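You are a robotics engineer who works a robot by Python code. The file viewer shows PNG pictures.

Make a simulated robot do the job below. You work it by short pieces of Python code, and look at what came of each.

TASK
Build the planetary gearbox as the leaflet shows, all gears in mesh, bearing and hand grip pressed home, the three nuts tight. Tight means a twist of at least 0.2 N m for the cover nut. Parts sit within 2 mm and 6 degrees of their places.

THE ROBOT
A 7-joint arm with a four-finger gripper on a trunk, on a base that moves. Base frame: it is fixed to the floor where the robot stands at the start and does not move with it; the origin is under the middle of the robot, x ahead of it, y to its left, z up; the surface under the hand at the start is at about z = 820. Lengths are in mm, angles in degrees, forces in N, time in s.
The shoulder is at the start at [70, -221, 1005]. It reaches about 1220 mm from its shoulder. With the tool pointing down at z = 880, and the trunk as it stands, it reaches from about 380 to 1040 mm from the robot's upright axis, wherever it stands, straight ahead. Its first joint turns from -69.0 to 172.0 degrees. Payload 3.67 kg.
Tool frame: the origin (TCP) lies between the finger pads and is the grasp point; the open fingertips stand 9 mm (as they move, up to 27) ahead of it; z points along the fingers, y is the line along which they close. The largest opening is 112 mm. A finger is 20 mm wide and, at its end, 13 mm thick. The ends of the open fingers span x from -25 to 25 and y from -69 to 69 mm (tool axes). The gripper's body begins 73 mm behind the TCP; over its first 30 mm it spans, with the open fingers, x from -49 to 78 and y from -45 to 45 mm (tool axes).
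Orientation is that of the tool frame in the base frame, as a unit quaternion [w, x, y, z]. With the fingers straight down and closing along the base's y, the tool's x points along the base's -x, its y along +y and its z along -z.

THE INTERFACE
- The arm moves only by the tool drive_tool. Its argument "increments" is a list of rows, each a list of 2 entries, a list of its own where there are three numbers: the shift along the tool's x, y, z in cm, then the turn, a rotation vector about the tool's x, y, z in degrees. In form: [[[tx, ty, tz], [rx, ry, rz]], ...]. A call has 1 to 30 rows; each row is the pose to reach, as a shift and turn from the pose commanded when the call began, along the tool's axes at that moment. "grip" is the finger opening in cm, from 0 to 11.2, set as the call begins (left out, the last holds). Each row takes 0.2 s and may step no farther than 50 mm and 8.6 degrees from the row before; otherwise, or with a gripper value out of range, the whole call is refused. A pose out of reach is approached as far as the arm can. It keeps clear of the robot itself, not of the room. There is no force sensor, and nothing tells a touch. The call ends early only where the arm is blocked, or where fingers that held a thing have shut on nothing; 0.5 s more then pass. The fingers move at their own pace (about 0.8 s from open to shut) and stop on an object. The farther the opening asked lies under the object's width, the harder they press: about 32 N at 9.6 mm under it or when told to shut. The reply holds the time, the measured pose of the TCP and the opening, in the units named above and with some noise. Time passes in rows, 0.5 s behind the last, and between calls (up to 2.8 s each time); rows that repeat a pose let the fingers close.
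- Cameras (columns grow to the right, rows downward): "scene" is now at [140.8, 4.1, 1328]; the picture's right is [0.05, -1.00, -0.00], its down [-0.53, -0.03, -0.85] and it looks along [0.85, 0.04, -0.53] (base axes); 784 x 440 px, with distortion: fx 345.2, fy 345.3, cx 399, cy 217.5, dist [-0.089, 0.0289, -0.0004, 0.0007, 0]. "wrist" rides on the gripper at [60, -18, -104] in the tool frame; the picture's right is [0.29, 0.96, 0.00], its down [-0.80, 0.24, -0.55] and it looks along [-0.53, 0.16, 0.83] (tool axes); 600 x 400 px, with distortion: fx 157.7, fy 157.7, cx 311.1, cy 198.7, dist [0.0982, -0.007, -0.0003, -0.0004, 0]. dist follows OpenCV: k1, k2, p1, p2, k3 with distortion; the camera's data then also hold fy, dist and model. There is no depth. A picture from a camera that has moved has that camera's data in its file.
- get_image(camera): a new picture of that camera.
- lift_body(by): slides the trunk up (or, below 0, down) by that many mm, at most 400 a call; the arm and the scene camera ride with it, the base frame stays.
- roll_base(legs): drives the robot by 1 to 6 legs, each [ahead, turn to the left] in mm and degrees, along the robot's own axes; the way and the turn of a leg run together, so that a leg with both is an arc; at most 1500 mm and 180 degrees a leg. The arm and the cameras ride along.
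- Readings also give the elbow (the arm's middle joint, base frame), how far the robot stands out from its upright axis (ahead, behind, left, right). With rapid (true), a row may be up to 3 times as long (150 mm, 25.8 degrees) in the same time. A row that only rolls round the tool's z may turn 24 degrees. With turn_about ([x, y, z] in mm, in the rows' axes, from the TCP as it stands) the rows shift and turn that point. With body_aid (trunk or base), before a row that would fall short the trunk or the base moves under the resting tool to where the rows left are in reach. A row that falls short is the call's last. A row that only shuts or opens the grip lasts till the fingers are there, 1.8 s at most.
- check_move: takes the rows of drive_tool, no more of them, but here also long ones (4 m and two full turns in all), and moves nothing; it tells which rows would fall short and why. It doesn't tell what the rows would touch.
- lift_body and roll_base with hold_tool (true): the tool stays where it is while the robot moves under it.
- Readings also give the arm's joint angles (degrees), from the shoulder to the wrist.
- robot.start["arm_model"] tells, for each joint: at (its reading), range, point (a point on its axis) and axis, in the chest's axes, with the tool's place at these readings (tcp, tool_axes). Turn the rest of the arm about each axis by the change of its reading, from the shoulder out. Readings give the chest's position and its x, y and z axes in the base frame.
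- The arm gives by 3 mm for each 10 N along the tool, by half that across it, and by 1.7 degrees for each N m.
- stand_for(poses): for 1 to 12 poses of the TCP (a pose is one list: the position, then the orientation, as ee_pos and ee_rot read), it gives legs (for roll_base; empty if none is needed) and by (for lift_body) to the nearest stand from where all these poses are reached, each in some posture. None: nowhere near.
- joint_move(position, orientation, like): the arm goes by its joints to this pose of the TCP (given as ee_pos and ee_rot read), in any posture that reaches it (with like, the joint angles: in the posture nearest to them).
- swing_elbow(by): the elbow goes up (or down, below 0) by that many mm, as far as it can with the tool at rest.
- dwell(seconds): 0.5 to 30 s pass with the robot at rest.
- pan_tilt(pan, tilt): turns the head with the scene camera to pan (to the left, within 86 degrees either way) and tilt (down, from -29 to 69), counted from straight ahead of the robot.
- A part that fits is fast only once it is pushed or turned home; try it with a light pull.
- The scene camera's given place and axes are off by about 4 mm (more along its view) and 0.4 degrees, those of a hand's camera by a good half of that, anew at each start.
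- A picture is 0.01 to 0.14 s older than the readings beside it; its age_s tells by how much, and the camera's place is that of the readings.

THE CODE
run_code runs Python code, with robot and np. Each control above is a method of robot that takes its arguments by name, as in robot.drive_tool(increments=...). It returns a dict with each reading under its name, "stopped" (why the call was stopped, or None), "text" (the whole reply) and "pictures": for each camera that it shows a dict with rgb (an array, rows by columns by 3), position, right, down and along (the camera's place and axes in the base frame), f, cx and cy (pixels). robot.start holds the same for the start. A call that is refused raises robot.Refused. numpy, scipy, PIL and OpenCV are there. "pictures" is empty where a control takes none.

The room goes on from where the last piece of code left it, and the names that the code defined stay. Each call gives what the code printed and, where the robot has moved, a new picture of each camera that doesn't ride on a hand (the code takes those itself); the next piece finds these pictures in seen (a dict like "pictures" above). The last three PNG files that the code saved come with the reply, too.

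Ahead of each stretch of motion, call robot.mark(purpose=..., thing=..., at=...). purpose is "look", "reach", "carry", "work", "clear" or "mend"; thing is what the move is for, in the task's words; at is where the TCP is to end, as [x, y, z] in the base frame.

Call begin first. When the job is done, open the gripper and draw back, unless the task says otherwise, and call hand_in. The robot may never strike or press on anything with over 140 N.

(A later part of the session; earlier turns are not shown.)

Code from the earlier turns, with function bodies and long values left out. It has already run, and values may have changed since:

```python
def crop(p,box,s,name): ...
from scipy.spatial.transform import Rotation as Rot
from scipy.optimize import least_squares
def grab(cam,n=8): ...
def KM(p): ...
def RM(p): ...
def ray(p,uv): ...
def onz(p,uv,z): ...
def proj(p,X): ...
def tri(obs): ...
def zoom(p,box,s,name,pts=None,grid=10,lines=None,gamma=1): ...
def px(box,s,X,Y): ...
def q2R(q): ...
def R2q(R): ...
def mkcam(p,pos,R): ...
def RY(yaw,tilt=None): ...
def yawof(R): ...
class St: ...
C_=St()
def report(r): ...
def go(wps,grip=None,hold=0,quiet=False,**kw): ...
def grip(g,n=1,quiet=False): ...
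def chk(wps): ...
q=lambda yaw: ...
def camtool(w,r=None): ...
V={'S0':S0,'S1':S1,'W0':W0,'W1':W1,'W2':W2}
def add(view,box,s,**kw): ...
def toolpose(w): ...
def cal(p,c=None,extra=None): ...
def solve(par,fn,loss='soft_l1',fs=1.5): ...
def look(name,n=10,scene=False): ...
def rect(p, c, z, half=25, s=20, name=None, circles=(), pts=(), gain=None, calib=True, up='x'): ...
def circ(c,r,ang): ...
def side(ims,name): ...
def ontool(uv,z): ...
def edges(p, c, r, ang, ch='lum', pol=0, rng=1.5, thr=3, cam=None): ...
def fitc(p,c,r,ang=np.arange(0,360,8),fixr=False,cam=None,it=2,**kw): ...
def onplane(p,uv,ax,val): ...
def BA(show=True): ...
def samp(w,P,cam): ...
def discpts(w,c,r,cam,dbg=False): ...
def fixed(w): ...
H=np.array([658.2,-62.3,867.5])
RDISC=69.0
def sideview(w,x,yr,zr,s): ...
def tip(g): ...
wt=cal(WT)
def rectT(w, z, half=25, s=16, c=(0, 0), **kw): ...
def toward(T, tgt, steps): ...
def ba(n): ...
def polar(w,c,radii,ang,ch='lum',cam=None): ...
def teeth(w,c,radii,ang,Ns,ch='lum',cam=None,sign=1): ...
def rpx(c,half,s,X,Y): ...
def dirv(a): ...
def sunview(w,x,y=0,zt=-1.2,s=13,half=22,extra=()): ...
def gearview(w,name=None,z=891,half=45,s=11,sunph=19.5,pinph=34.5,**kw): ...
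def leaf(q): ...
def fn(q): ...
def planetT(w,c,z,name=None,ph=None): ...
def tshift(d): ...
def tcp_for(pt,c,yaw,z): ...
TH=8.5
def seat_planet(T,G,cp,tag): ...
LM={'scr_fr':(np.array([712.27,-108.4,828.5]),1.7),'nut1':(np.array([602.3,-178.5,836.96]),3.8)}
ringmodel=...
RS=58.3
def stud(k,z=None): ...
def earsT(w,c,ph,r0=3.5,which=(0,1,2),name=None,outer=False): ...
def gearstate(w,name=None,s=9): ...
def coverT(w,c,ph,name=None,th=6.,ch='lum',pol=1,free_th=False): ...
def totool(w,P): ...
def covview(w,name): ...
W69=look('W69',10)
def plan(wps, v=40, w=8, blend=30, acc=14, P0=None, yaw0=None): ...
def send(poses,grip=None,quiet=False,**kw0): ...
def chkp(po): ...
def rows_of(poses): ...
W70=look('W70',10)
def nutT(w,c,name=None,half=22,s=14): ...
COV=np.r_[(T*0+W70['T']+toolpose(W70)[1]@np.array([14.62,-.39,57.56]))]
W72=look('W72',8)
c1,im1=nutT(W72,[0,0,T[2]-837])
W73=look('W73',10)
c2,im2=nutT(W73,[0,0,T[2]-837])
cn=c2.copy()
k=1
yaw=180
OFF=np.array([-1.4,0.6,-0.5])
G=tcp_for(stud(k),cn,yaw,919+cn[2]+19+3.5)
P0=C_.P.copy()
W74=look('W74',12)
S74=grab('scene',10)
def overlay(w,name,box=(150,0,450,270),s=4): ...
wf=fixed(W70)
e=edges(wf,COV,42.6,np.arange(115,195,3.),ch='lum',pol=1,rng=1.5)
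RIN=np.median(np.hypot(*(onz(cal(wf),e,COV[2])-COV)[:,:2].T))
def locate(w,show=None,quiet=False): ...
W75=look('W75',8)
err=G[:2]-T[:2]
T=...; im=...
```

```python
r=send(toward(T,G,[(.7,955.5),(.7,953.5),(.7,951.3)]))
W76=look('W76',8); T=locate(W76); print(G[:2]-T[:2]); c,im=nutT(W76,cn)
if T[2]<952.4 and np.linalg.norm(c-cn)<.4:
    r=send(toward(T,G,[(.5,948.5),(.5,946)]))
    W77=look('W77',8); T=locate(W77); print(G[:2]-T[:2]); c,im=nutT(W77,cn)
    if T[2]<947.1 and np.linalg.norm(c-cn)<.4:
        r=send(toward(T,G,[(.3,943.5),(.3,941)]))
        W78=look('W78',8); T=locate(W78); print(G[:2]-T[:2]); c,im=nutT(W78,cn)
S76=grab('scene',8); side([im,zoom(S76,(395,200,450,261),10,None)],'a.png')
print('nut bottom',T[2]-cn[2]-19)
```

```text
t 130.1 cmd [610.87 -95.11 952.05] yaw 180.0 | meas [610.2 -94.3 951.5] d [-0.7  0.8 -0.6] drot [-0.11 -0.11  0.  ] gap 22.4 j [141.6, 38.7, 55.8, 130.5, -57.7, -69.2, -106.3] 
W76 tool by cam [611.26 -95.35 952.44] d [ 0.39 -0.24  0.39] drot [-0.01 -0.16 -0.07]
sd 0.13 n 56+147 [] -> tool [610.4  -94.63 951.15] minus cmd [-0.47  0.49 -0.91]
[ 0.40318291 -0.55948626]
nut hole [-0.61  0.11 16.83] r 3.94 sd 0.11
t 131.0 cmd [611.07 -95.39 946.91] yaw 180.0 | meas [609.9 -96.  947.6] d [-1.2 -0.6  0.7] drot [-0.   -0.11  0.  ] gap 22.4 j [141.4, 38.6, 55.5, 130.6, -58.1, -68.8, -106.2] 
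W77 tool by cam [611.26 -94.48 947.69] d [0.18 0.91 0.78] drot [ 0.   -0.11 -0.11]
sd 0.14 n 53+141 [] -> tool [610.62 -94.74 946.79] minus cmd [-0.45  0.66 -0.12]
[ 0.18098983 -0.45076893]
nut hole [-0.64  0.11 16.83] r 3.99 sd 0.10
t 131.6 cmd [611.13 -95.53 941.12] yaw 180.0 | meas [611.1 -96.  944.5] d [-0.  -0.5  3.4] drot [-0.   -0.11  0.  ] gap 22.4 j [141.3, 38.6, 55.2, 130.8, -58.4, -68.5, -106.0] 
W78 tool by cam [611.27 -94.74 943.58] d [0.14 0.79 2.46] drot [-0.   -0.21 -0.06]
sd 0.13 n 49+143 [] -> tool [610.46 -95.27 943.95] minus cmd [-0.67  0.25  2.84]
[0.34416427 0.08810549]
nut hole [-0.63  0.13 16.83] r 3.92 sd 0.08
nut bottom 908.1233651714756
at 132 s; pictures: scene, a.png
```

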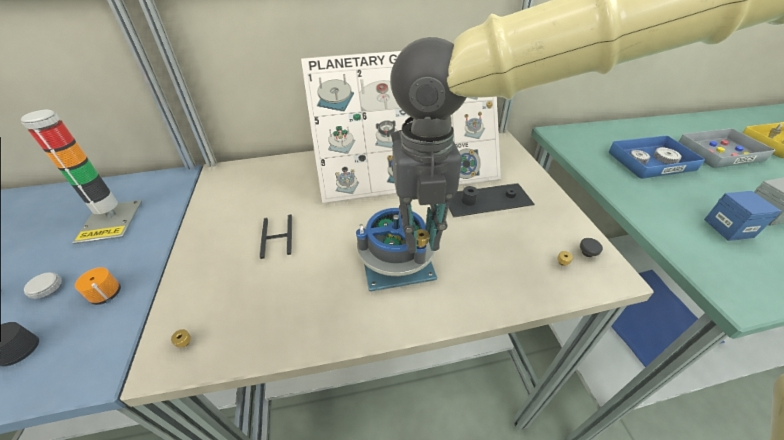

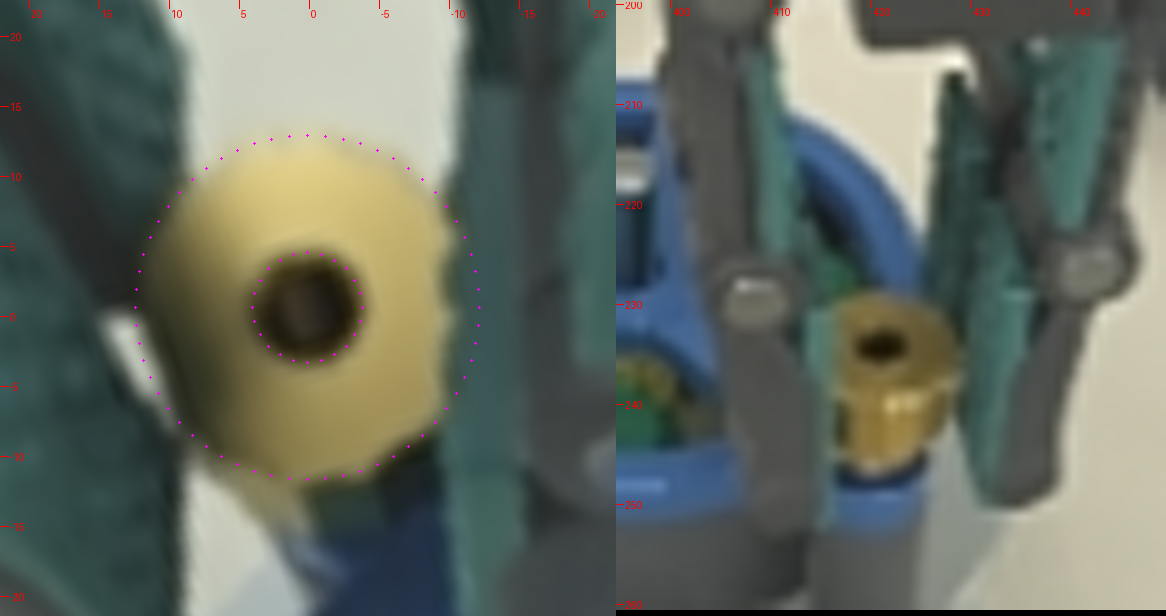

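```python
def offat(yaw):
    f=np.clip((180-yaw)/180,0,1); return np.array([-0.6,0.3,0])*(1-f)+np.array([-1.3,0.8,0])*f
def turn(k,cn,yaw1,dz=0,step=20,g=None,hold=0,corr=(0,0)):
    y0=C_.yaw; tot=yaw1-y0; n=max(1,int(np.ceil((abs(tot)-step*1.1)/step))+2) if abs(tot)>step else 2
    wts=np.ones(n); wts[0]=wts[-1]=.55; f=np.cumsum(wts)/wts.sum(); po=[]
    for a in f:
        y=y0+tot*a; P=tcp_for(stud(k),cn,y,C_.P[2]+dz*a)-offat(y)+np.r_[corr,0]; po.append((P,RY(y)))
    return send(po+[po[-1]]*hold,g)
NH=[]
def nutlook(tag,cn,n=8):
    w=look(tag,n); T=locate(w); c,im=nutT(w,cn,half=19,s=9); NH.append(im)
    P=T+toolpose(w)[1]@c; print('   yaw %.0f nut top z %.2f off stud'%(C_.yaw,P[2]),(P-stud(k))[:2].round(2),'gap',C_.last['finger_gap'],C_.last.get("joints allow a turn about the tool's z of"),C_.last['elbow'])
    return w,T,c
NH.append(nutT(W78,cn,half=19,s=9)[1])
try:
    robot.mark(purpose='work',thing='cover nut',at=[float(G[0]),float(G[1]),939])
    r=turn(k,cn,60,dz=0)
    w,T,c=nutlook('W79',cn)
except robot.Refused as e: print(e)
side(NH,'a.png')
```

```text
nut hole [-0.63  0.13 16.83] r 3.92 sd 0.08
t 133.5 cmd [611.01 -96.58 941.12] yaw 60.0 | meas [609.8 -95.8 943.7] d [-1.2  0.8  2.6] drot [ 0.16 -0.04  0.26] gap 22.4 j [159.2, 22.8, 33.5, 130.8, -40.2, -50.4, -4.4] 
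W79 tool by cam [609.43 -96.34 943.13] d [-1.58  0.24  2.02] drot [ 0.08 -0.2   0.23]
sd 0.19 n 29+66 ['scr_nr'] -> tool [609.77 -95.53 943.12] minus cmd [-1.24  1.05  2.01]
nut hole [-0.68  0.16 16.83] r 3.83 sd 0.69
   yaw 60 nut top z 926.30 off stud [-0.13  0.48] gap 22.4 [210.0, -190.0] [371.0, -405.1, 1449.3]
at 133 s; pictures: scene, a.png
```

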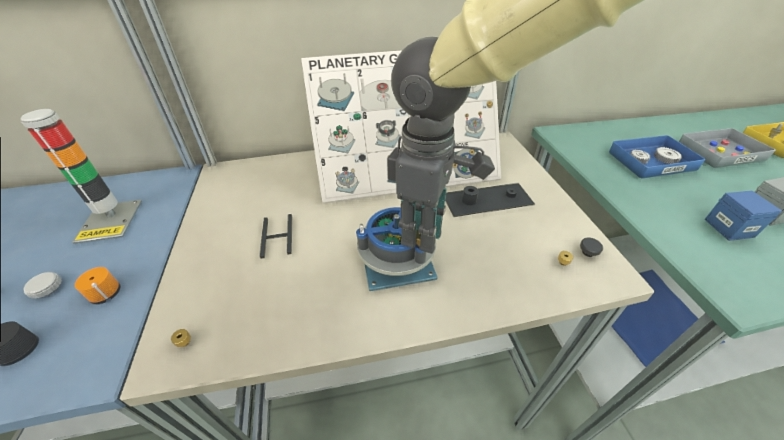

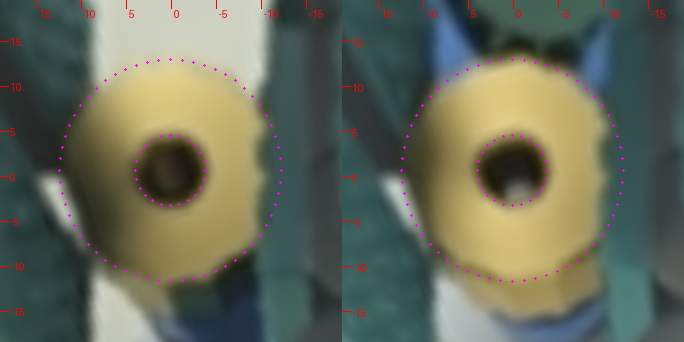

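```python
print(chkp([(C_.P,RY(y)) for y in np.linspace(40,-110,8)]))
r=turn(k,cn,-100,dz=-.8)
w,T,c=nutlook('W80',cn)
side(NH,'a.png'); overlay(w,'b.png',box=(150,0,480,270))
```

```text
every row is in reach
t 135.7 cmd [611.43 -95.46 940.32] yaw -100.0 | meas [610.5 -95.5 944.6] d [-0.9 -0.   4.3] drot [-0.03 -0.32  0.18] gap 22.4 j [170.0, 0.1, 17.4, 130.9, -5.1, -39.5, 120.9] 
W80 tool by cam [608.7  -95.52 942.66] d [-2.73 -0.06  2.35] drot [-0.02 -0.29  0.24]
sd 0.18 n 54+163 [] -> tool [609.98 -94.74 942.34] minus cmd [-1.45  0.72  2.03]
nut hole [-0.87  0.08 16.83] r 3.97 sd 0.11
   yaw -100 nut top z 925.52 off stud [-0.16 -0.29] gap 22.4 [50.0, -350.0] [297.9, -210.5, 1512.0]
at 136 s; pictures: scene, a.png, b.png
```

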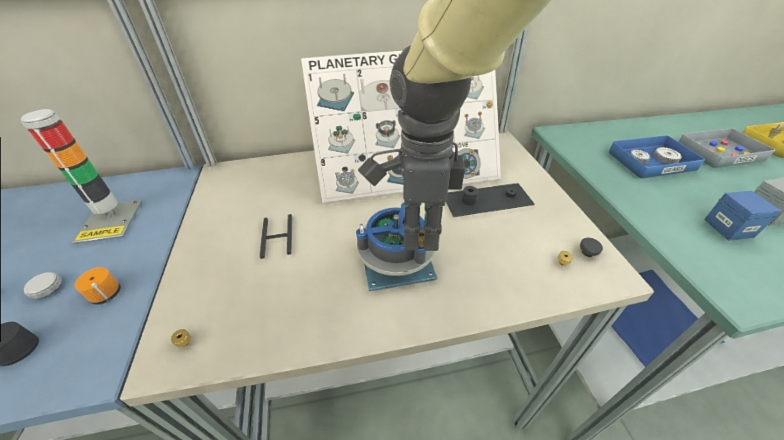

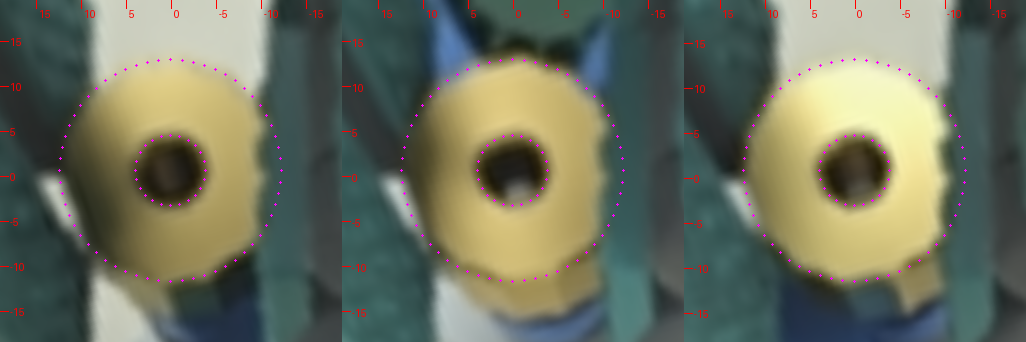

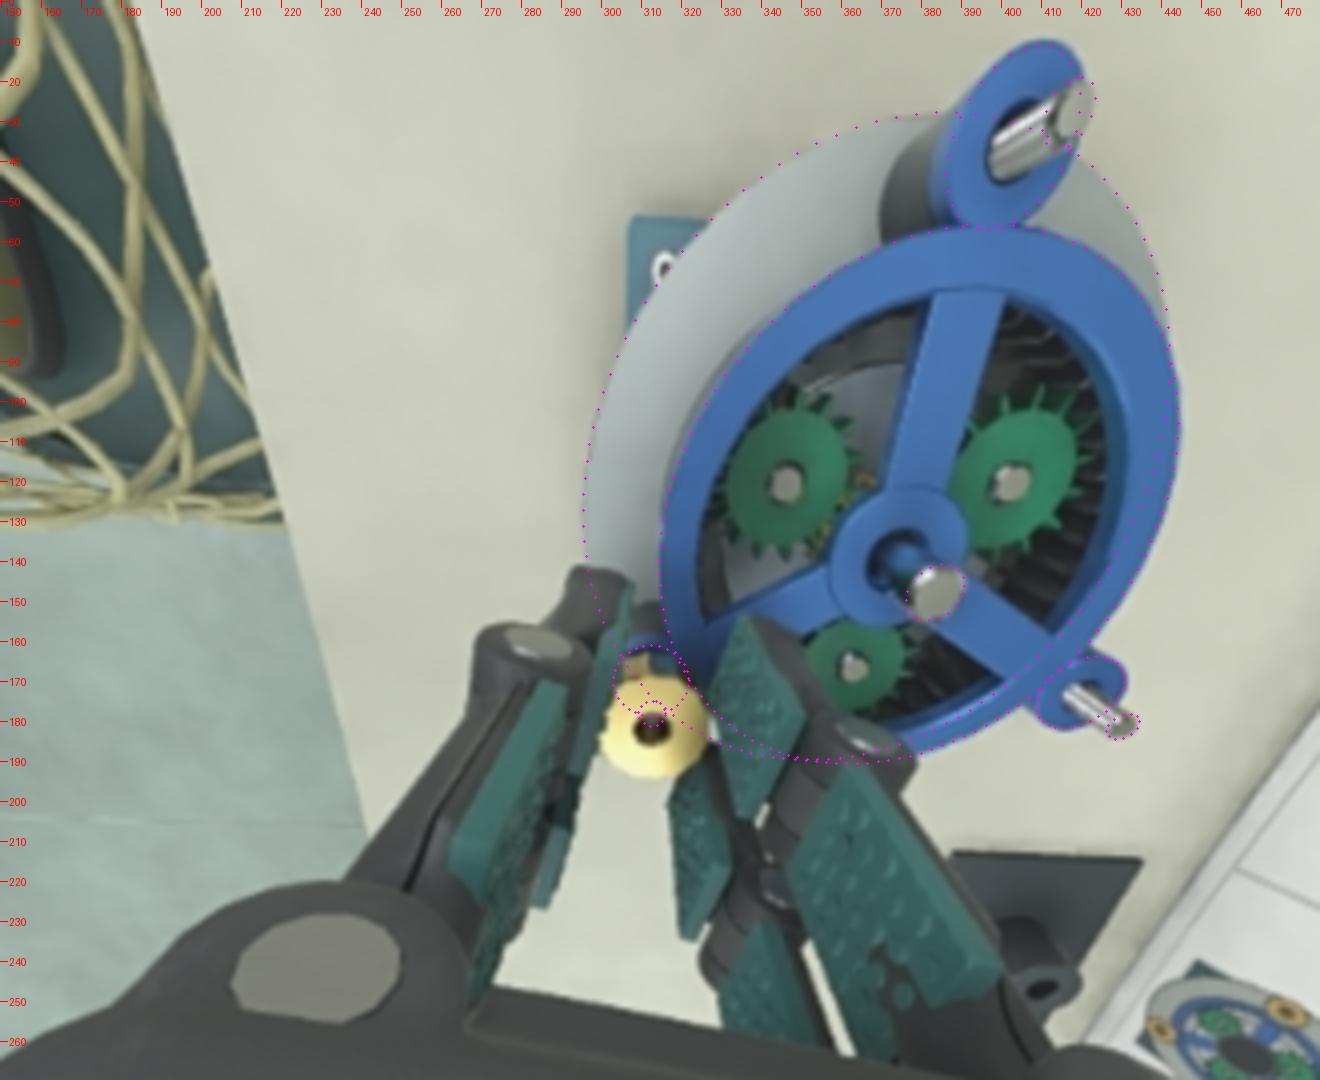

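```python
def turn(k,cn,yaw1,dz=0,step=22,g=None,hold=0,corr=(0,0),pre=0):
    y0=C_.yaw; tot=yaw1-y0; n=max(1,int(np.ceil((abs(tot)-step*1.1)/step))+2) if abs(tot)>step else 2
    wts=np.ones(n); wts[0]=wts[-1]=.55; f=np.cumsum(wts)/wts.sum(); po=[(C_.P.copy(),C_.R.copy())]*pre
    e0=C_.P-(tcp_for(stud(k),cn,y0,C_.P[2])-offat(y0)+np.r_[corr,0])
    for a in f:
        y=y0+tot*a; P=tcp_for(stud(k),cn,y,C_.P[2]+dz*a)-offat(y)+np.r_[corr,0]+e0*max(0,1-3*a); po.append((P,RY(y)))
    return send(po+[po[-1]]*hold,g)
print(chkp([(C_.P,RY(y)) for y in list(np.linspace(-80,210,8))+list(np.linspace(180,-130,8))]))
r=turn(k,(0,0),210,dz=2.0,g=34,pre=1)
w,T,c=nutlook('W81',np.array([0,0,16.5]))
def nutz(w,c):
    # height at which the ray through the nut's hole meets the stud's axis
    cam=cal(fixed(w)); d=ray(cam,proj(wt,c))[0]; t=((stud(k)-cam['position'])[:2]@d[:2])/(d[:2]@d[:2]); P=cam['position']+t*d
    return P[2],(P-stud(k))[:2]
print(nutz(w,c))
side(NH,'a.png')
```

```text
every row is in reach
t 139.6 cmd [610.75 -95.62 942.32] yaw -150.0 | meas [610.4 -96.  944.3] d [-0.4 -0.4  2. ] drot [0.11 0.03 0.13] gap 33.6 j [129.7, 43.4, 68.3, 130.8, -63.8, -77.8, -131.1] 
W81 tool by cam [611.27 -95.46 941.81] d [ 0.51  0.16 -0.5 ] drot [ 0.13 -0.11  0.29]
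sd 0.14 n 51+132 [] -> tool [610.06 -95.45 942.21] minus cmd [-0.69  0.17 -0.1 ]
nut hole [-0.45 -0.11 16.5 ] r 3.93 sd 0.10
   yaw 210 nut top z 925.71 off stud [-0.51 -0.23] gap 33.6 [360.0, -40.0] [488.1, -555.1, 1247.5]
(np.float64(926.6999394601285), array([-0.16323905,  0.1485025 ]))
at 140 s; pictures: scene, a.png
```

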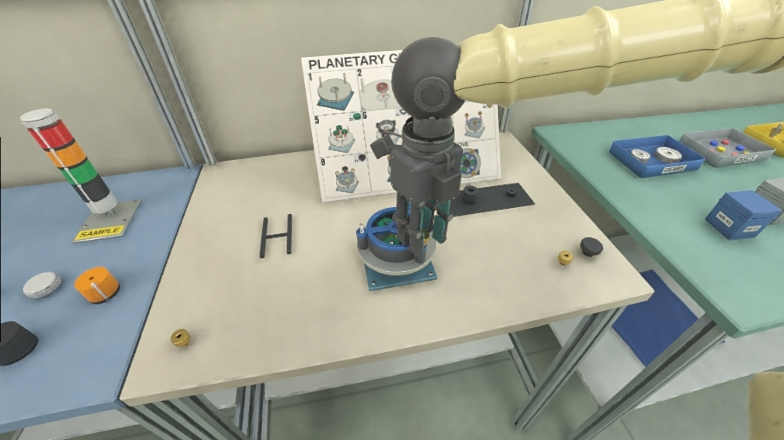

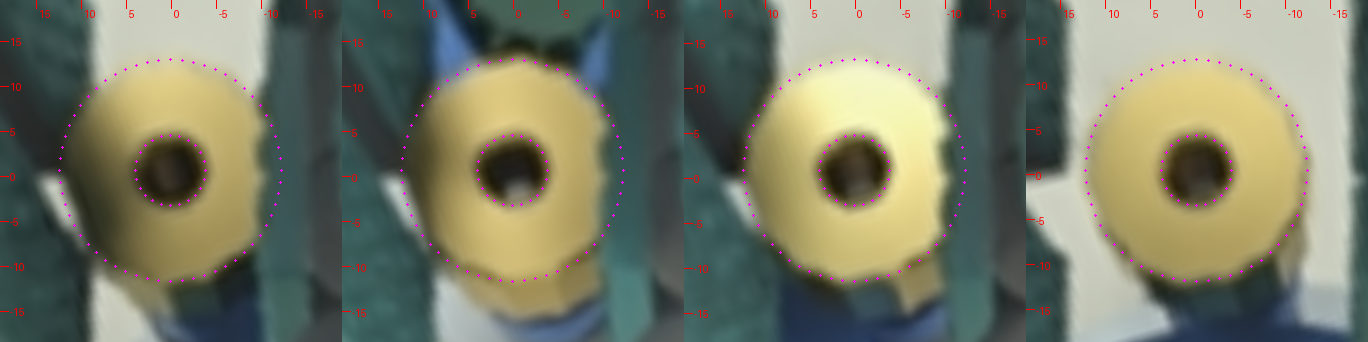

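```python
NH=[]
r=grip(16,1)
w,T,cn=nutlook('W82',np.array([0,0,16.2]))
r=turn(k,cn,40,dz=-1.8)
w,T,c=nutlook('W83',cn)
def lag(w):
    a=Rot.from_matrix(toolpose(w)[1]@w['cmd'][1].T).as_rotvec(degrees=True)[2]; b=Rot.from_matrix(q2R(w['read']['ee_rot'])@w['cmd'][1].T).as_rotvec(degrees=True)[2]
    return (a+b)/2
print('lag',lag(w))
if lag(w)<.55:
    r=turn(k,cn,-130,dz=-.9)
    w,T,c=nutlook('W84',cn); print('lag',lag(w))
side(NH,'a.png'); S84=grab('scene',8); side([zoom(S76,(395,200,450,261),10,None),zoom(S84,(395,200,450,261),10,None)],'b.png')
```

```text
t 140.4 cmd [610.75 -95.62 942.32] yaw -150.0 | meas [611.  -96.6 942.4] d [ 0.2 -1.   0.1] drot [0.11 0.03 0.13] gap 22.4 j [129.7, 43.4, 68.3, 130.9, -63.8, -77.8, -131.0] 
W82 tool by cam [611.37 -95.08 941.57] d [ 0.62  0.54 -0.74] drot [ 0.16 -0.13  0.24]
sd 0.13 n 57+133 [] -> tool [610.11 -95.18 941.8 ] minus cmd [-0.64  0.44 -0.51]
nut hole [-0.64  0.08 16.2 ] r 3.99 sd 0.15
   yaw 210 nut top z 925.60 off stud [-0.51 -0.21] gap 22.4 [360.0, -40.0] [488.1, -555.1, 1247.5]
t 142.7 cmd [610.86 -96.48 940.52] yaw 40.0 | meas [610.2 -96.5 943.1] d [-0.7 -0.   2.6] drot [ 0.29 -0.14 -0.23] gap 22.4 j [153.0, 30.1, 41.3, 130.9, -49.1, -56.9, 24.9] 
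W83 tool by cam [609.11 -96.12 941.58] d [-1.75  0.36  1.07] drot [ 0.22 -0.13 -0.3 ]
sd 0.24 n 34+42 ['scr_nr'] -> tool [610.23 -95.4  940.82] minus cmd [-0.63  1.09  0.3 ]
nut hole [-0.61  0.17 16.2 ] r 3.69 sd 0.16
   yaw 40 nut top z 924.62 off stud [0.48 0.51] gap 22.4 [190.0, -210.0] [405.5, -458.4, 1401.6]
lag -0.2647661077640525
t 144.9 cmd [611.8  -95.58 939.62] yaw -130.0 | meas [611.1 -96.1 941.1] d [-0.7 -0.5  1.5] drot [ 0.2  -0.16 -0.1 ] gap 22.4 j [169.8, 0.1, 17.1, 131.0, -4.4, -39.2, 150.5] 
W84 tool by cam [610.58 -96.4  940.98] d [-1.22 -0.82  1.37] drot [ 0.36 -0.15 -0.21]
sd 0.17 n 44+142 [] -> tool [610.15 -94.91 940.08] minus cmd [-1.65  0.67  0.47]
nut hole [-1.16  0.16 16.2 ] r 3.99 sd 0.21
   yaw -130 nut top z 923.87 off stud [-0.59 -0.47] gap 22.4 [20.0, -360.0] [297.4, -213.4, 1510.9]
lag -0.15275021888611148
at 145 s; pictures: scene, a.png, b.png
```

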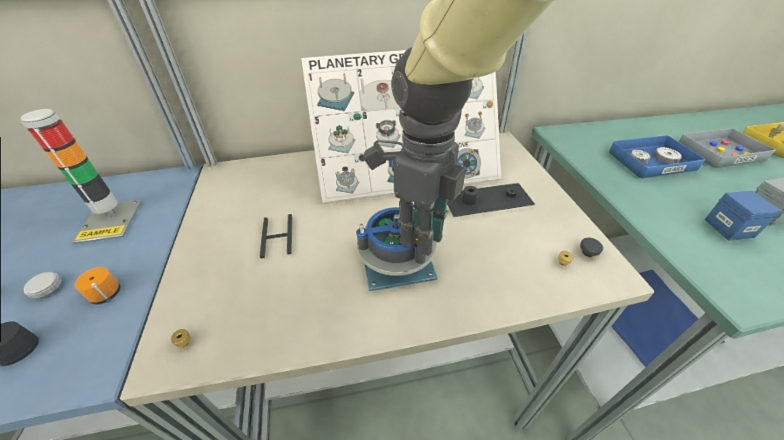

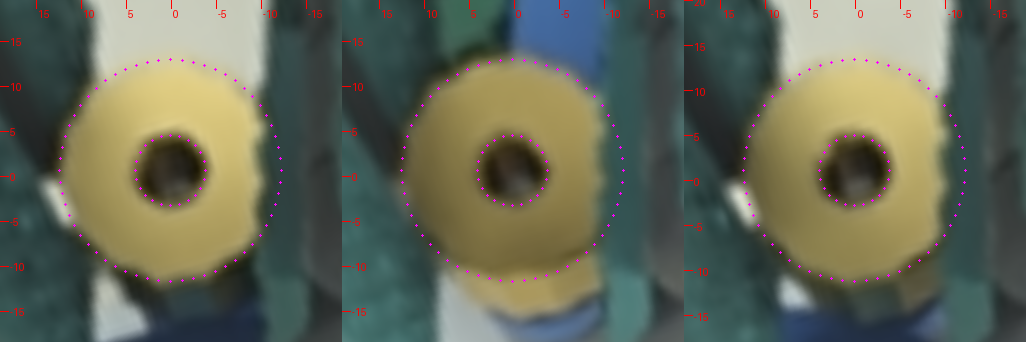

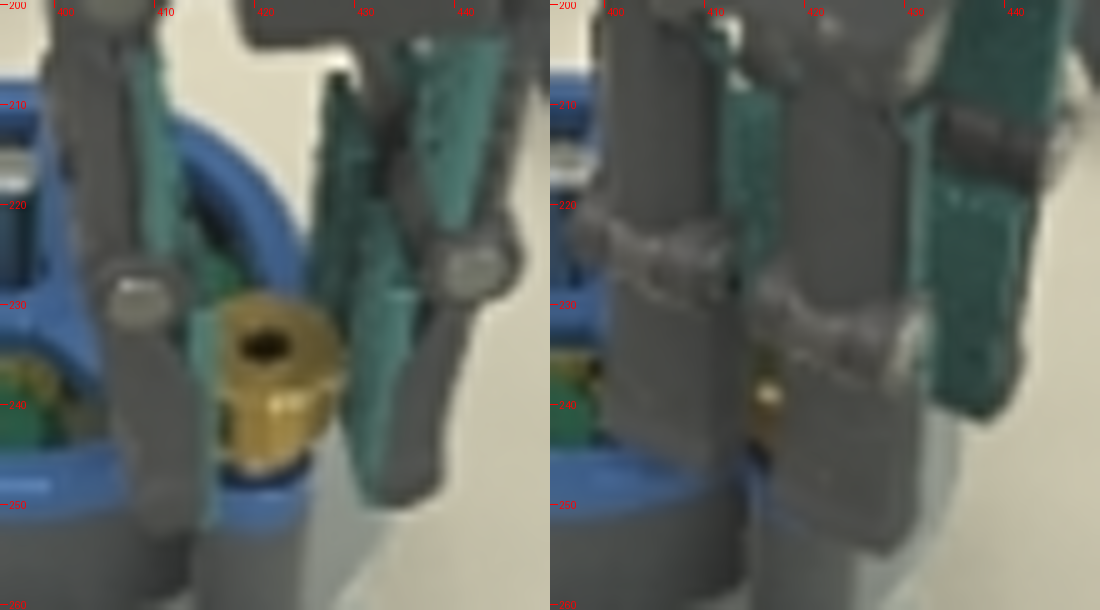

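```python
def holeview(n,z=16.2):
    w=V[n]; c=fitc(w,[-.6,0,z],3.9,ang=np.arange(0,360,12),pol=1,cam=wt,rng=2,it=4)[0]
    zt,e=nutz(w,c); print(n,'top by axis %.2f'%zt,e.round(2))
    return rectT(w,z,7,16,c=c[:2],circles=[(*totool(w,stud(k,919.1)),2.3)],gain=(10,130))
side([holeview(n) for n in ('W78','W79','W80','W82','W83','W84')],'a.png')
```

```text
W78 top by axis 927.66 [-0.  0.]
W79 top by axis 927.05 [-0.23  0.05]
W80 top by axis 926.03 [-0.2  -0.03]
W82 top by axis 926.56 [-0.18  0.16]
W83 top by axis 925.92 [ 0.11 -0.07]
W84 top by axis 925.15 [-0.33  0.14]
at 145 s; pictures: a.png
```

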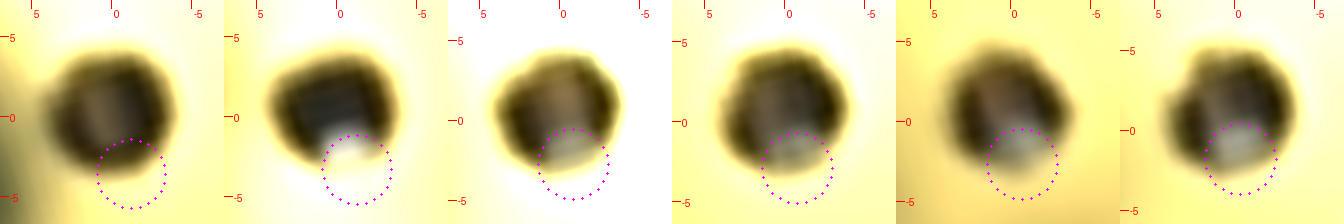

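```python
def nutlook(tag,cn,n=8):
    w=look(tag,n); T=locate(w); c,im=nutT(w,cn,half=19,s=9); NH.append(im); zt,e=nutz(w,c)
    print('   >> yaw %.0f nut top by axis %.2f  lag %.2f'%(C_.yaw,zt,lag(w)),'gap',C_.last['finger_gap'])
    return w,T,c
NH=[]
r=turn(k,(0,0),210,dz=1.6,g=34,pre=1)
r=grip(16,1)
w,T,cn=nutlook('W85',np.array([0,0,16.2]))
r=turn(k,(0,0),40,dz=-1.0)
w,T,c=nutlook('W86',cn)
if lag(w)<.55:
    r=turn(k,(0,0),-130,dz=-.7)
    w,T,c=nutlook('W87',cn)
side(NH,'a.png')
```

```text
t 149.1 cmd [610.75 -95.62 941.22] yaw -150.0 | meas [610.3 -96.1 940.4] d [-0.5 -0.5 -0.8] drot [ 0.14 -0.08  0.27] gap 34.0 j [126.1, 44.3, 72.0, 130.9, -65.3, -80.2, -129.8] 
t 149.7 cmd [610.75 -95.62 941.22] yaw -150.0 | meas [610.1 -95.9 940.1] d [-0.7 -0.3 -1.1] drot [ 0.14 -0.08  0.27] gap 22.4 j [126.1, 44.3, 72.0, 130.9, -65.4, -80.1, -129.8] 
W85 tool by cam [610.81 -95.1  941.05] d [ 0.06  0.52 -0.17] drot [ 0.14 -0.05  0.23]
sd 0.12 n 52+134 [] -> tool [610.37 -95.02 940.6 ] minus cmd [-0.38  0.6  -0.62]
nut hole [-0.82 -0.   16.2 ] r 4.03 sd 0.21
   >> yaw 210 nut top by axis 925.11  lag 0.25 gap 22.4
t 152.1 cmd [611.3  -96.01 940.22] yaw 40.0 | meas [610.5 -96.  940.2] d [-0.8  0.  -0. ] drot [ 0.29 -0.14 -0.38] gap 22.4 j [148.4, 33.9, 46.5, 131.0, -53.5, -61.3, 29.2] 
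W86 tool by cam [609.75 -97.02 940.23] d [-1.54 -1.01  0.02] drot [ 0.21 -0.06 -0.27]
sd 0.23 n 31+43 ['scr_nr'] -> tool [610.02 -95.52 939.23] minus cmd [-1.27  0.49 -0.99]
nut hole [-0.54  0.09 16.2 ] r 3.87 sd 0.21
   >> yaw 40 nut top by axis 923.72  lag -0.32 gap 22.4
t 154.2 cmd [611.45 -96.12 939.52] yaw -130.0 | meas [610.2 -95.5 938.1] d [-1.3  0.6 -1.4] drot [ 0.26 -0.01 -0.2 ] gap 22.4 j [169.4, 0.9, 17.6, 131.0, -6.0, -39.1, 152.1] 
W87 tool by cam [608.84 -95.21 937.82] d [-2.61  0.91 -1.69] drot [ 0.36 -0.04 -0.15]
sd 0.15 n 45+139 [] -> tool [610.36 -94.97 938.57] minus cmd [-1.09  1.15 -0.95]
nut hole [-1.27  0.21 16.2 ] r 4.08 sd 0.28
   >> yaw -130 nut top by axis 923.84  lag -0.18 gap 22.4
at 154 s; pictures: scene, a.png
```

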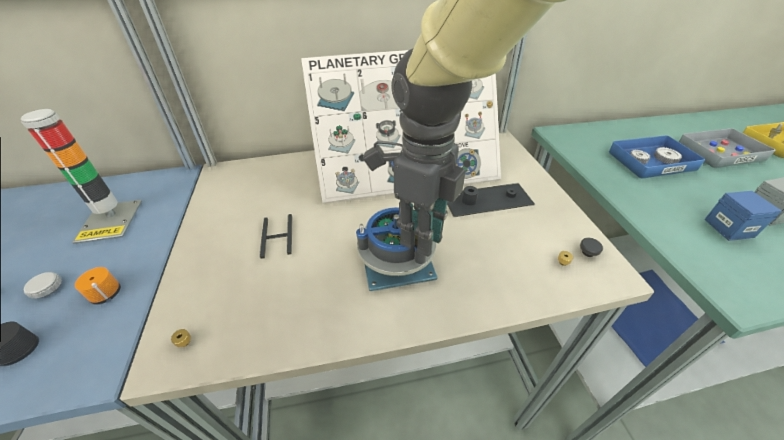

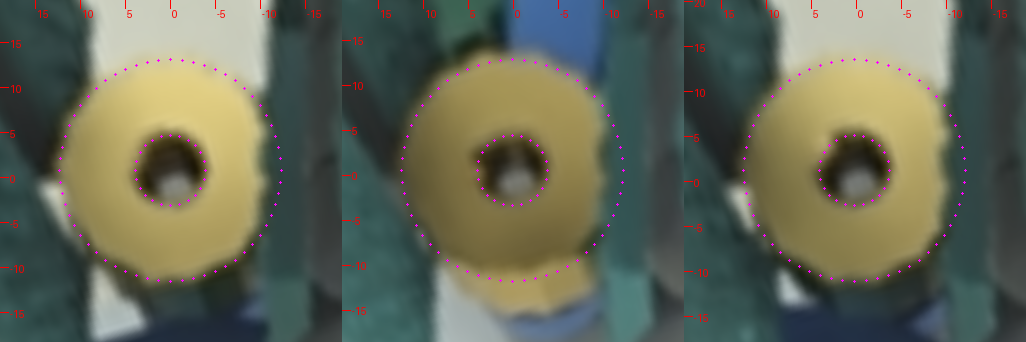

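```python
robot.mark(purpose='work',thing='cover nut',at=[611,-96,938])
NH=[]; r=turn(k,(0,0),210,dz=0.3,g=34,pre=1); r=grip(16,1); w,T,cn=nutlook('W60',np.array([0,0,16.2]))
r=turn(k,(0,0),40,dz=-.8); w,T,cn=nutlook('W61',cn)
if lag(w)<.55:
    r=turn(k,(0,0),-130,dz=-.7); w,T,cn=nutlook('W62',cn)
side(NH,'nh.png')
```

```text
t 158.4 cmd [610.75 -95.62 939.82] yaw -150.0 | meas [609.8 -96.  938.6] d [-1.  -0.4 -1.2] drot [ 0.17 -0.19  0.02] gap 34.4 j [125.8, 44.3, 72.2, 131.1, -65.6, -80.2, -129.4] 
t 158.9 cmd [610.75 -95.62 939.82] yaw -150.0 | meas [611.6 -95.2 939.8] d [ 0.8  0.4 -0. ] drot [ 0.06 -0.22  0.13] gap 21.9 j [125.8, 44.3, 72.2, 131.0, -65.7, -80.2, -129.5] 
W60 tool by cam [610.26 -96.29 937.97] d [-0.5  -0.67 -1.84] drot [ 0.09 -0.07  0.24]
sd 0.12 n 48+133 [] -> tool [610.48 -94.86 938.6 ] minus cmd [-0.28  0.76 -1.21]
nut hole [-1.42  0.28 16.2 ] r 4.16 sd 0.28
   >> yaw 210 nut top by axis 924.01  lag 0.18 gap 21.9
t 161.1 cmd [611.3  -96.01 939.02] yaw 40.0 | meas [610.8 -95.6 938.2] d [-0.5  0.4 -0.8] drot [ 0.15 -0.07 -0.12] gap 21.9 j [147.5, 34.4, 47.3, 131.0, -54.3, -62.0, 29.7] 
W61 tool by cam [610.48 -96.47 937.26] d [-0.82 -0.46 -1.75] drot [ 0.1   0.05 -0.2 ]
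sd 0.25 n 33+42 ['scr_nr'] -> tool [610.24 -95.45 937.42] minus cmd [-1.06  0.56 -1.6 ]
nut hole [-0.85  0.19 16.2 ] r 3.94 sd 0.11
   >> yaw 40 nut top by axis 922.80  lag -0.16 gap 21.9
t 163.3 cmd [611.45 -96.12 938.32] yaw -130.0 | meas [609.3 -95.3 938.6] d [-2.2  0.8  0.3] drot [ 0.16  0.2  -0.31] gap 21.9 j [168.9, 1.7, 18.2, 131.0, -7.7, -39.3, 153.9] 
W62 tool by cam [611.49 -94.86 936.41] d [ 0.04  1.26 -1.9 ] drot [ 0.25  0.14 -0.27]
sd 0.19 n 46+140 [] -> tool [610.4  -94.99 936.94] minus cmd [-1.05  1.13 -1.37]
nut hole [-1.28  0.21 16.2 ] r 3.99 sd 0.30
   >> yaw -130 nut top by axis 922.34  lag -0.29 gap 21.9
at 163 s; pictures: scene, nh.png
```

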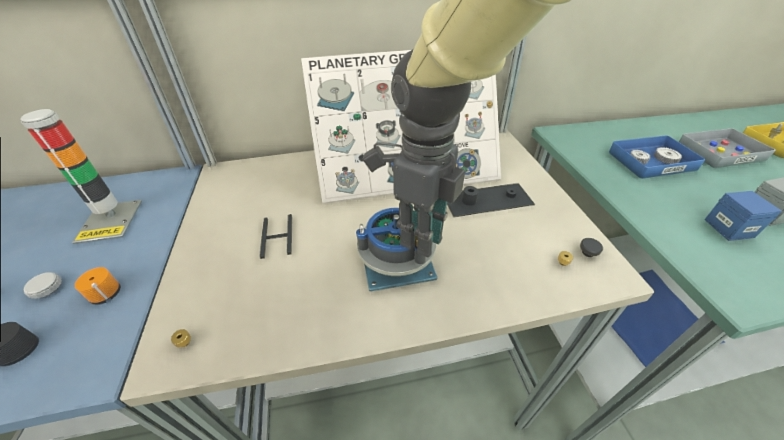

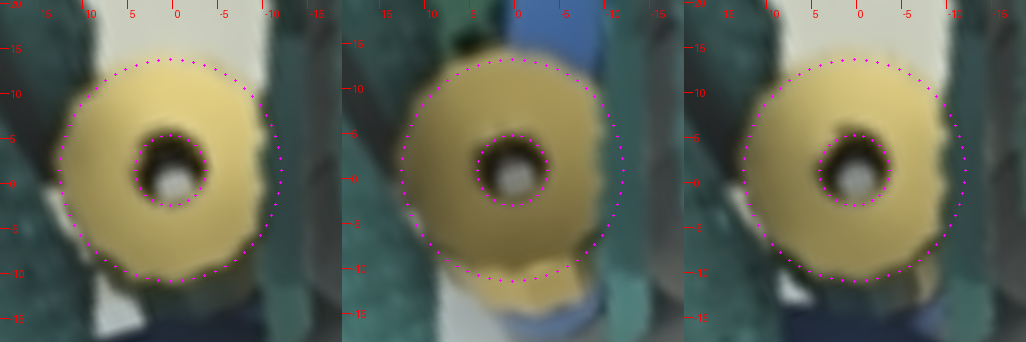

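```python
NH=[]; r=turn(k,(0,0),210,dz=0.4,g=34,pre=1); r=grip(16,1); w,T,cn=nutlook('W63',np.array([0,0,16.2]))
r=turn(k,(0,0),90,dz=-.4); w,T,cn=nutlook('W64',cn)
side(NH,'nh.png')
```

```text
t 167.6 cmd [610.75 -95.62 938.72] yaw -150.0 | meas [609.7 -95.8 938.5] d [-1.1 -0.2 -0.2] drot [ 0.36 -0.02  0.02] gap 34.2 j [125.2, 44.5, 72.7, 131.2, -66.0, -80.4, -129.2] 
t 168.2 cmd [610.75 -95.62 938.72] yaw -150.0 | meas [610.5 -96.  937.9] d [-0.3 -0.4 -0.8] drot [ 0.28 -0.16  0.02] gap 22.2 j [125.2, 44.5, 72.6, 131.2, -66.1, -80.3, -129.2] 
W63 tool by cam [610.54 -96.25 938.2 ] d [-0.21 -0.62 -0.52] drot [ 0.27 -0.25  0.06]
sd 0.13 n 49+133 [] -> tool [610.1  -95.12 938.07] minus cmd [-0.66  0.5  -0.64]
nut hole [-0.84  0.14 16.2 ] r 4.14 sd 0.27
   >> yaw 210 nut top by axis 923.09  lag 0.04 gap 22.2
t 170.0 cmd [611.1  -95.87 938.32] yaw 90.0 | meas [610.7 -95.8 937.4] d [-0.4  0.1 -0.9] drot [ 0.08 -0.24  0.16] gap 22.2 j [139.9, 39.2, 56.2, 131.1, -59.6, -68.9, -15.3] 
W64 tool by cam [611.31 -96.08 937.18] d [ 0.2  -0.21 -1.14] drot [ 0.04 -0.2   0.15]
sd 0.12 n 20+129 ['scr_nr'] -> tool [610.02 -95.71 937.74] minus cmd [-1.09  0.16 -0.58]
nut hole [-0.75  0.2  16.2 ] r 4.09 sd 0.22
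   >> yaw 90 nut top by axis 922.37  lag 0.15 gap 22.2
at 170 s; pictures: scene, nh.png
```

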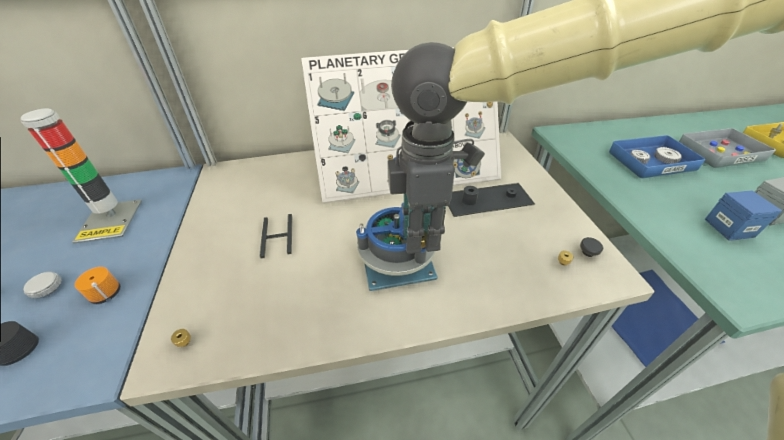

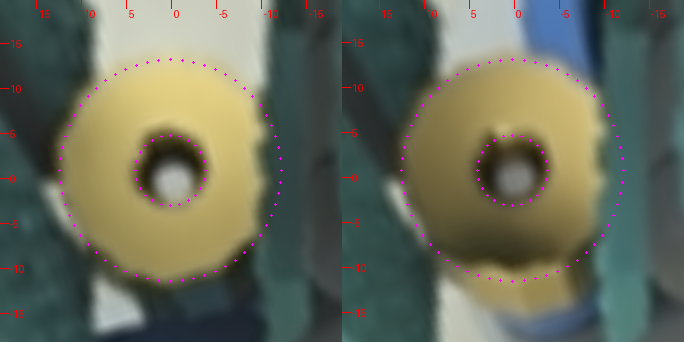

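```python
r=turn(k,(0,0),-20,dz=-.45); w,T,cn=nutlook('W65',cn)
if lag(w)<.5:
    r=turn(k,(0,0),-130,dz=-.45); w,T,cn=nutlook('W66',cn)
side(NH,'nh.png')
```

```text
t 171.6 cmd [611.45 -96.12 937.87] yaw -20.0 | meas [608.9 -95.2 937.2] d [-2.6  0.9 -0.7] drot [ 0.36  0.05 -0.04] gap 22.2 j [155.9, 26.2, 36.9, 131.1, -45.1, -52.8, 80.6] 
W65 tool by cam [609.63 -96.49 936.91] d [-1.82 -0.37 -0.96] drot [ 0.24  0.16 -0.11]
sd 0.20 n 40+70 [] -> tool [609.79 -95.33 936.44] minus cmd [-1.66  0.79 -1.42]
nut hole [-0.99  0.44 16.2 ] r 3.85 sd 0.11
   >> yaw -20 nut top by axis 921.52  lag -0.07 gap 22.2
t 173.2 cmd [611.45 -96.12 937.42] yaw -130.0 | meas [608.8 -95.1 936.9] d [-2.7  1.  -0.5] drot [-0.21 -0.1   0.31] gap 22.3 j [168.4, 2.9, 19.1, 131.1, -10.5, -39.2, 156.1] 
W66 tool by cam [610.44 -95.63 937.14] d [-1.01  0.5  -0.28] drot [-0.1  -0.13  0.28]
sd 0.18 n 46+139 [] -> tool [610.1  -94.43 936.23] minus cmd [-1.36  1.69 -1.19]
nut hole [-1.65  0.3  16.2 ] r 4.03 sd 0.29
   >> yaw -130 nut top by axis 921.67  lag 0.29 gap 22.3
at 173 s; pictures: scene, nh.png
```

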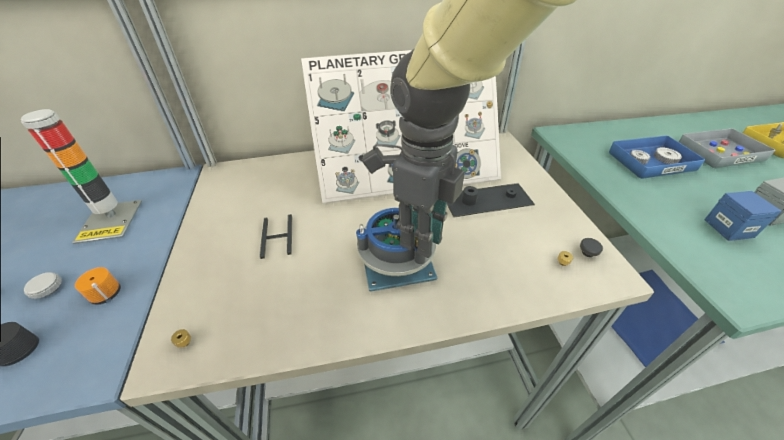

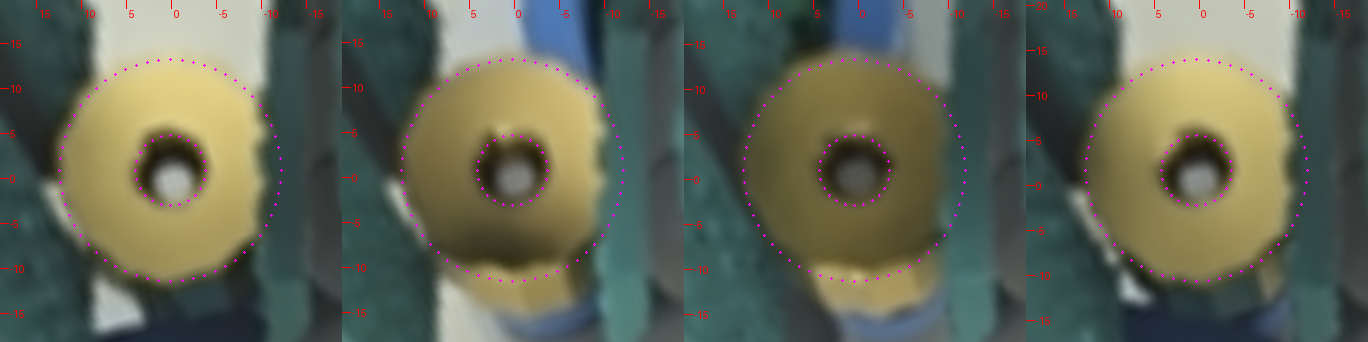

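```python
ims=[]
for t in ['W62','W63','W64','W65','W66']:
    w=V[t]; c,_=nutT(w,[-1,.2,16.2])
    ims.append(rectT(w,16.2,21,14,c=c[:2]))
side(ims[1:3],'a.png'); side(ims[3:],'b.png')
import re
for t in sorted([t for t in V if re.match(r'W\d+$',t)],key=lambda s:int(s[1:])):
    w=V[t]
    if 'cmd' in w and w['cmd'][0][2]<950 and abs(w['cmd'][0][0]-611)<3: print(t,round(yawof(w['cmd'][1])),round(lag(w),2),w['read']['finger_gap'])
print(C_.last.keys())
```

```text
nut hole [-1.28  0.21 16.2 ] r 3.99 sd 0.30
nut hole [-0.83  0.13 16.2 ] r 4.14 sd 0.27
nut hole [-0.76  0.2  16.2 ] r 4.09 sd 0.22
nut hole [-0.99  0.44 16.2 ] r 3.84 sd 0.11
nut hole [-1.63  0.3  16.2 ] r 4.02 sd 0.29
W60 -150 0.18 21.9
W61 40 -0.16 21.9
W62 -130 -0.29 21.9
W63 -150 0.04 22.2
W64 90 0.15 22.2
W65 -20 -0.07 22.2
W66 -130 0.29 22.3
W77 180 -0.05 22.4
W78 180 -0.03 22.4
W79 60 0.24 22.4
W80 -100 0.21 22.4
W81 -150 0.21 33.6
W82 -150 0.18 22.4
W83 40 -0.26 22.4
W84 -130 -0.15 22.4
W85 -150 0.25 22.4
W86 40 -0.32 22.4
W87 -130 -0.18 22.4
dict_keys(['stopped', 'text', 't', 'ee_pos', 'ee_rot', 'finger_gap', 'joint angles', 'elbow', "joints allow a turn about the tool's z of", 'trunk travel left (down, up)', 'robot x, y, heading', 'stands out', 'chest position', 'chest axes', 'head pan, tilt', 'pictures'])
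at 173 s; pictures: a.png, b.png
```

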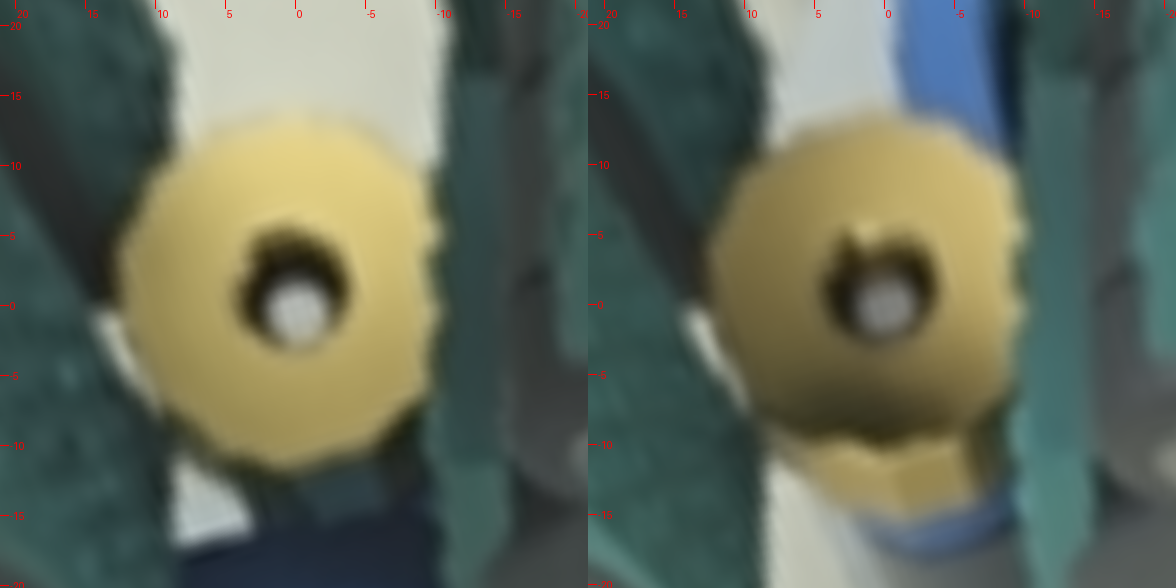

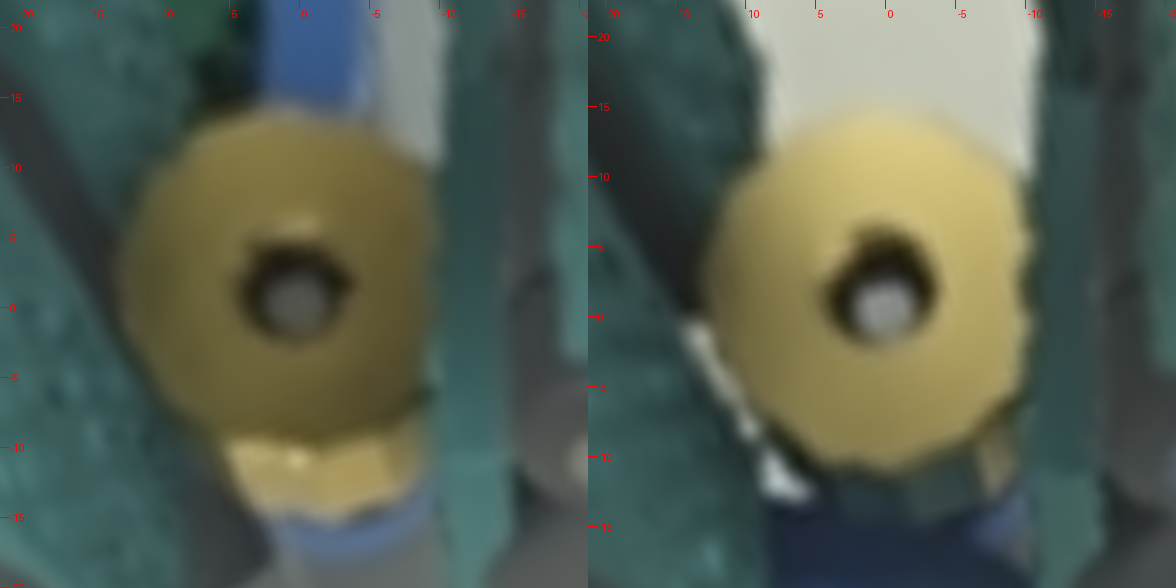

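```python
print(C_.last["joints allow a turn about the tool's z of"])
print(chkp([(C_.P,RY(-143))]))
r=turn(k,(0,0),-143,dz=0); w,T,cn=nutlook('N1a',cn)
ims=[]
for t in ['W66','N1a']:
    w=V[t]; c,_=nutT(w,[-1,.2,16.2])
    ims.append(rectT(w,16.2,21,14,c=c[:2]))
side(ims,'a.png')
```

```text
[20.0, -360.0]
every row is in reach
t 173.9 cmd [611.45 -96.12 937.42] yaw -143.0 | meas [609.  -95.1 936.9] d [-2.5  1.  -0.5] drot [ 0.15 -0.07 -0.02] gap 21.8 j [169.6, -0.8, 16.8, 131.0, -3.4, -38.8, 162.3] 
N1a tool by cam [609.89 -96.25 936.41] d [-1.56 -0.13 -1.01] drot [ 0.1  -0.    0.08]
sd 0.16 n 49+130 [] -> tool [610.52 -94.9  936.2 ] minus cmd [-0.93  1.22 -1.21]
nut hole [-1.84  0.2  16.2 ] r 4.17 sd 0.29
   >> yaw -143 nut top by axis 922.33  lag 0.03 gap 21.8
nut hole [-1.63  0.3  16.2 ] r 4.02 sd 0.29
nut hole [-1.85  0.2  16.2 ] r 4.16 sd 0.29
at 174 s; pictures: scene, a.png
```

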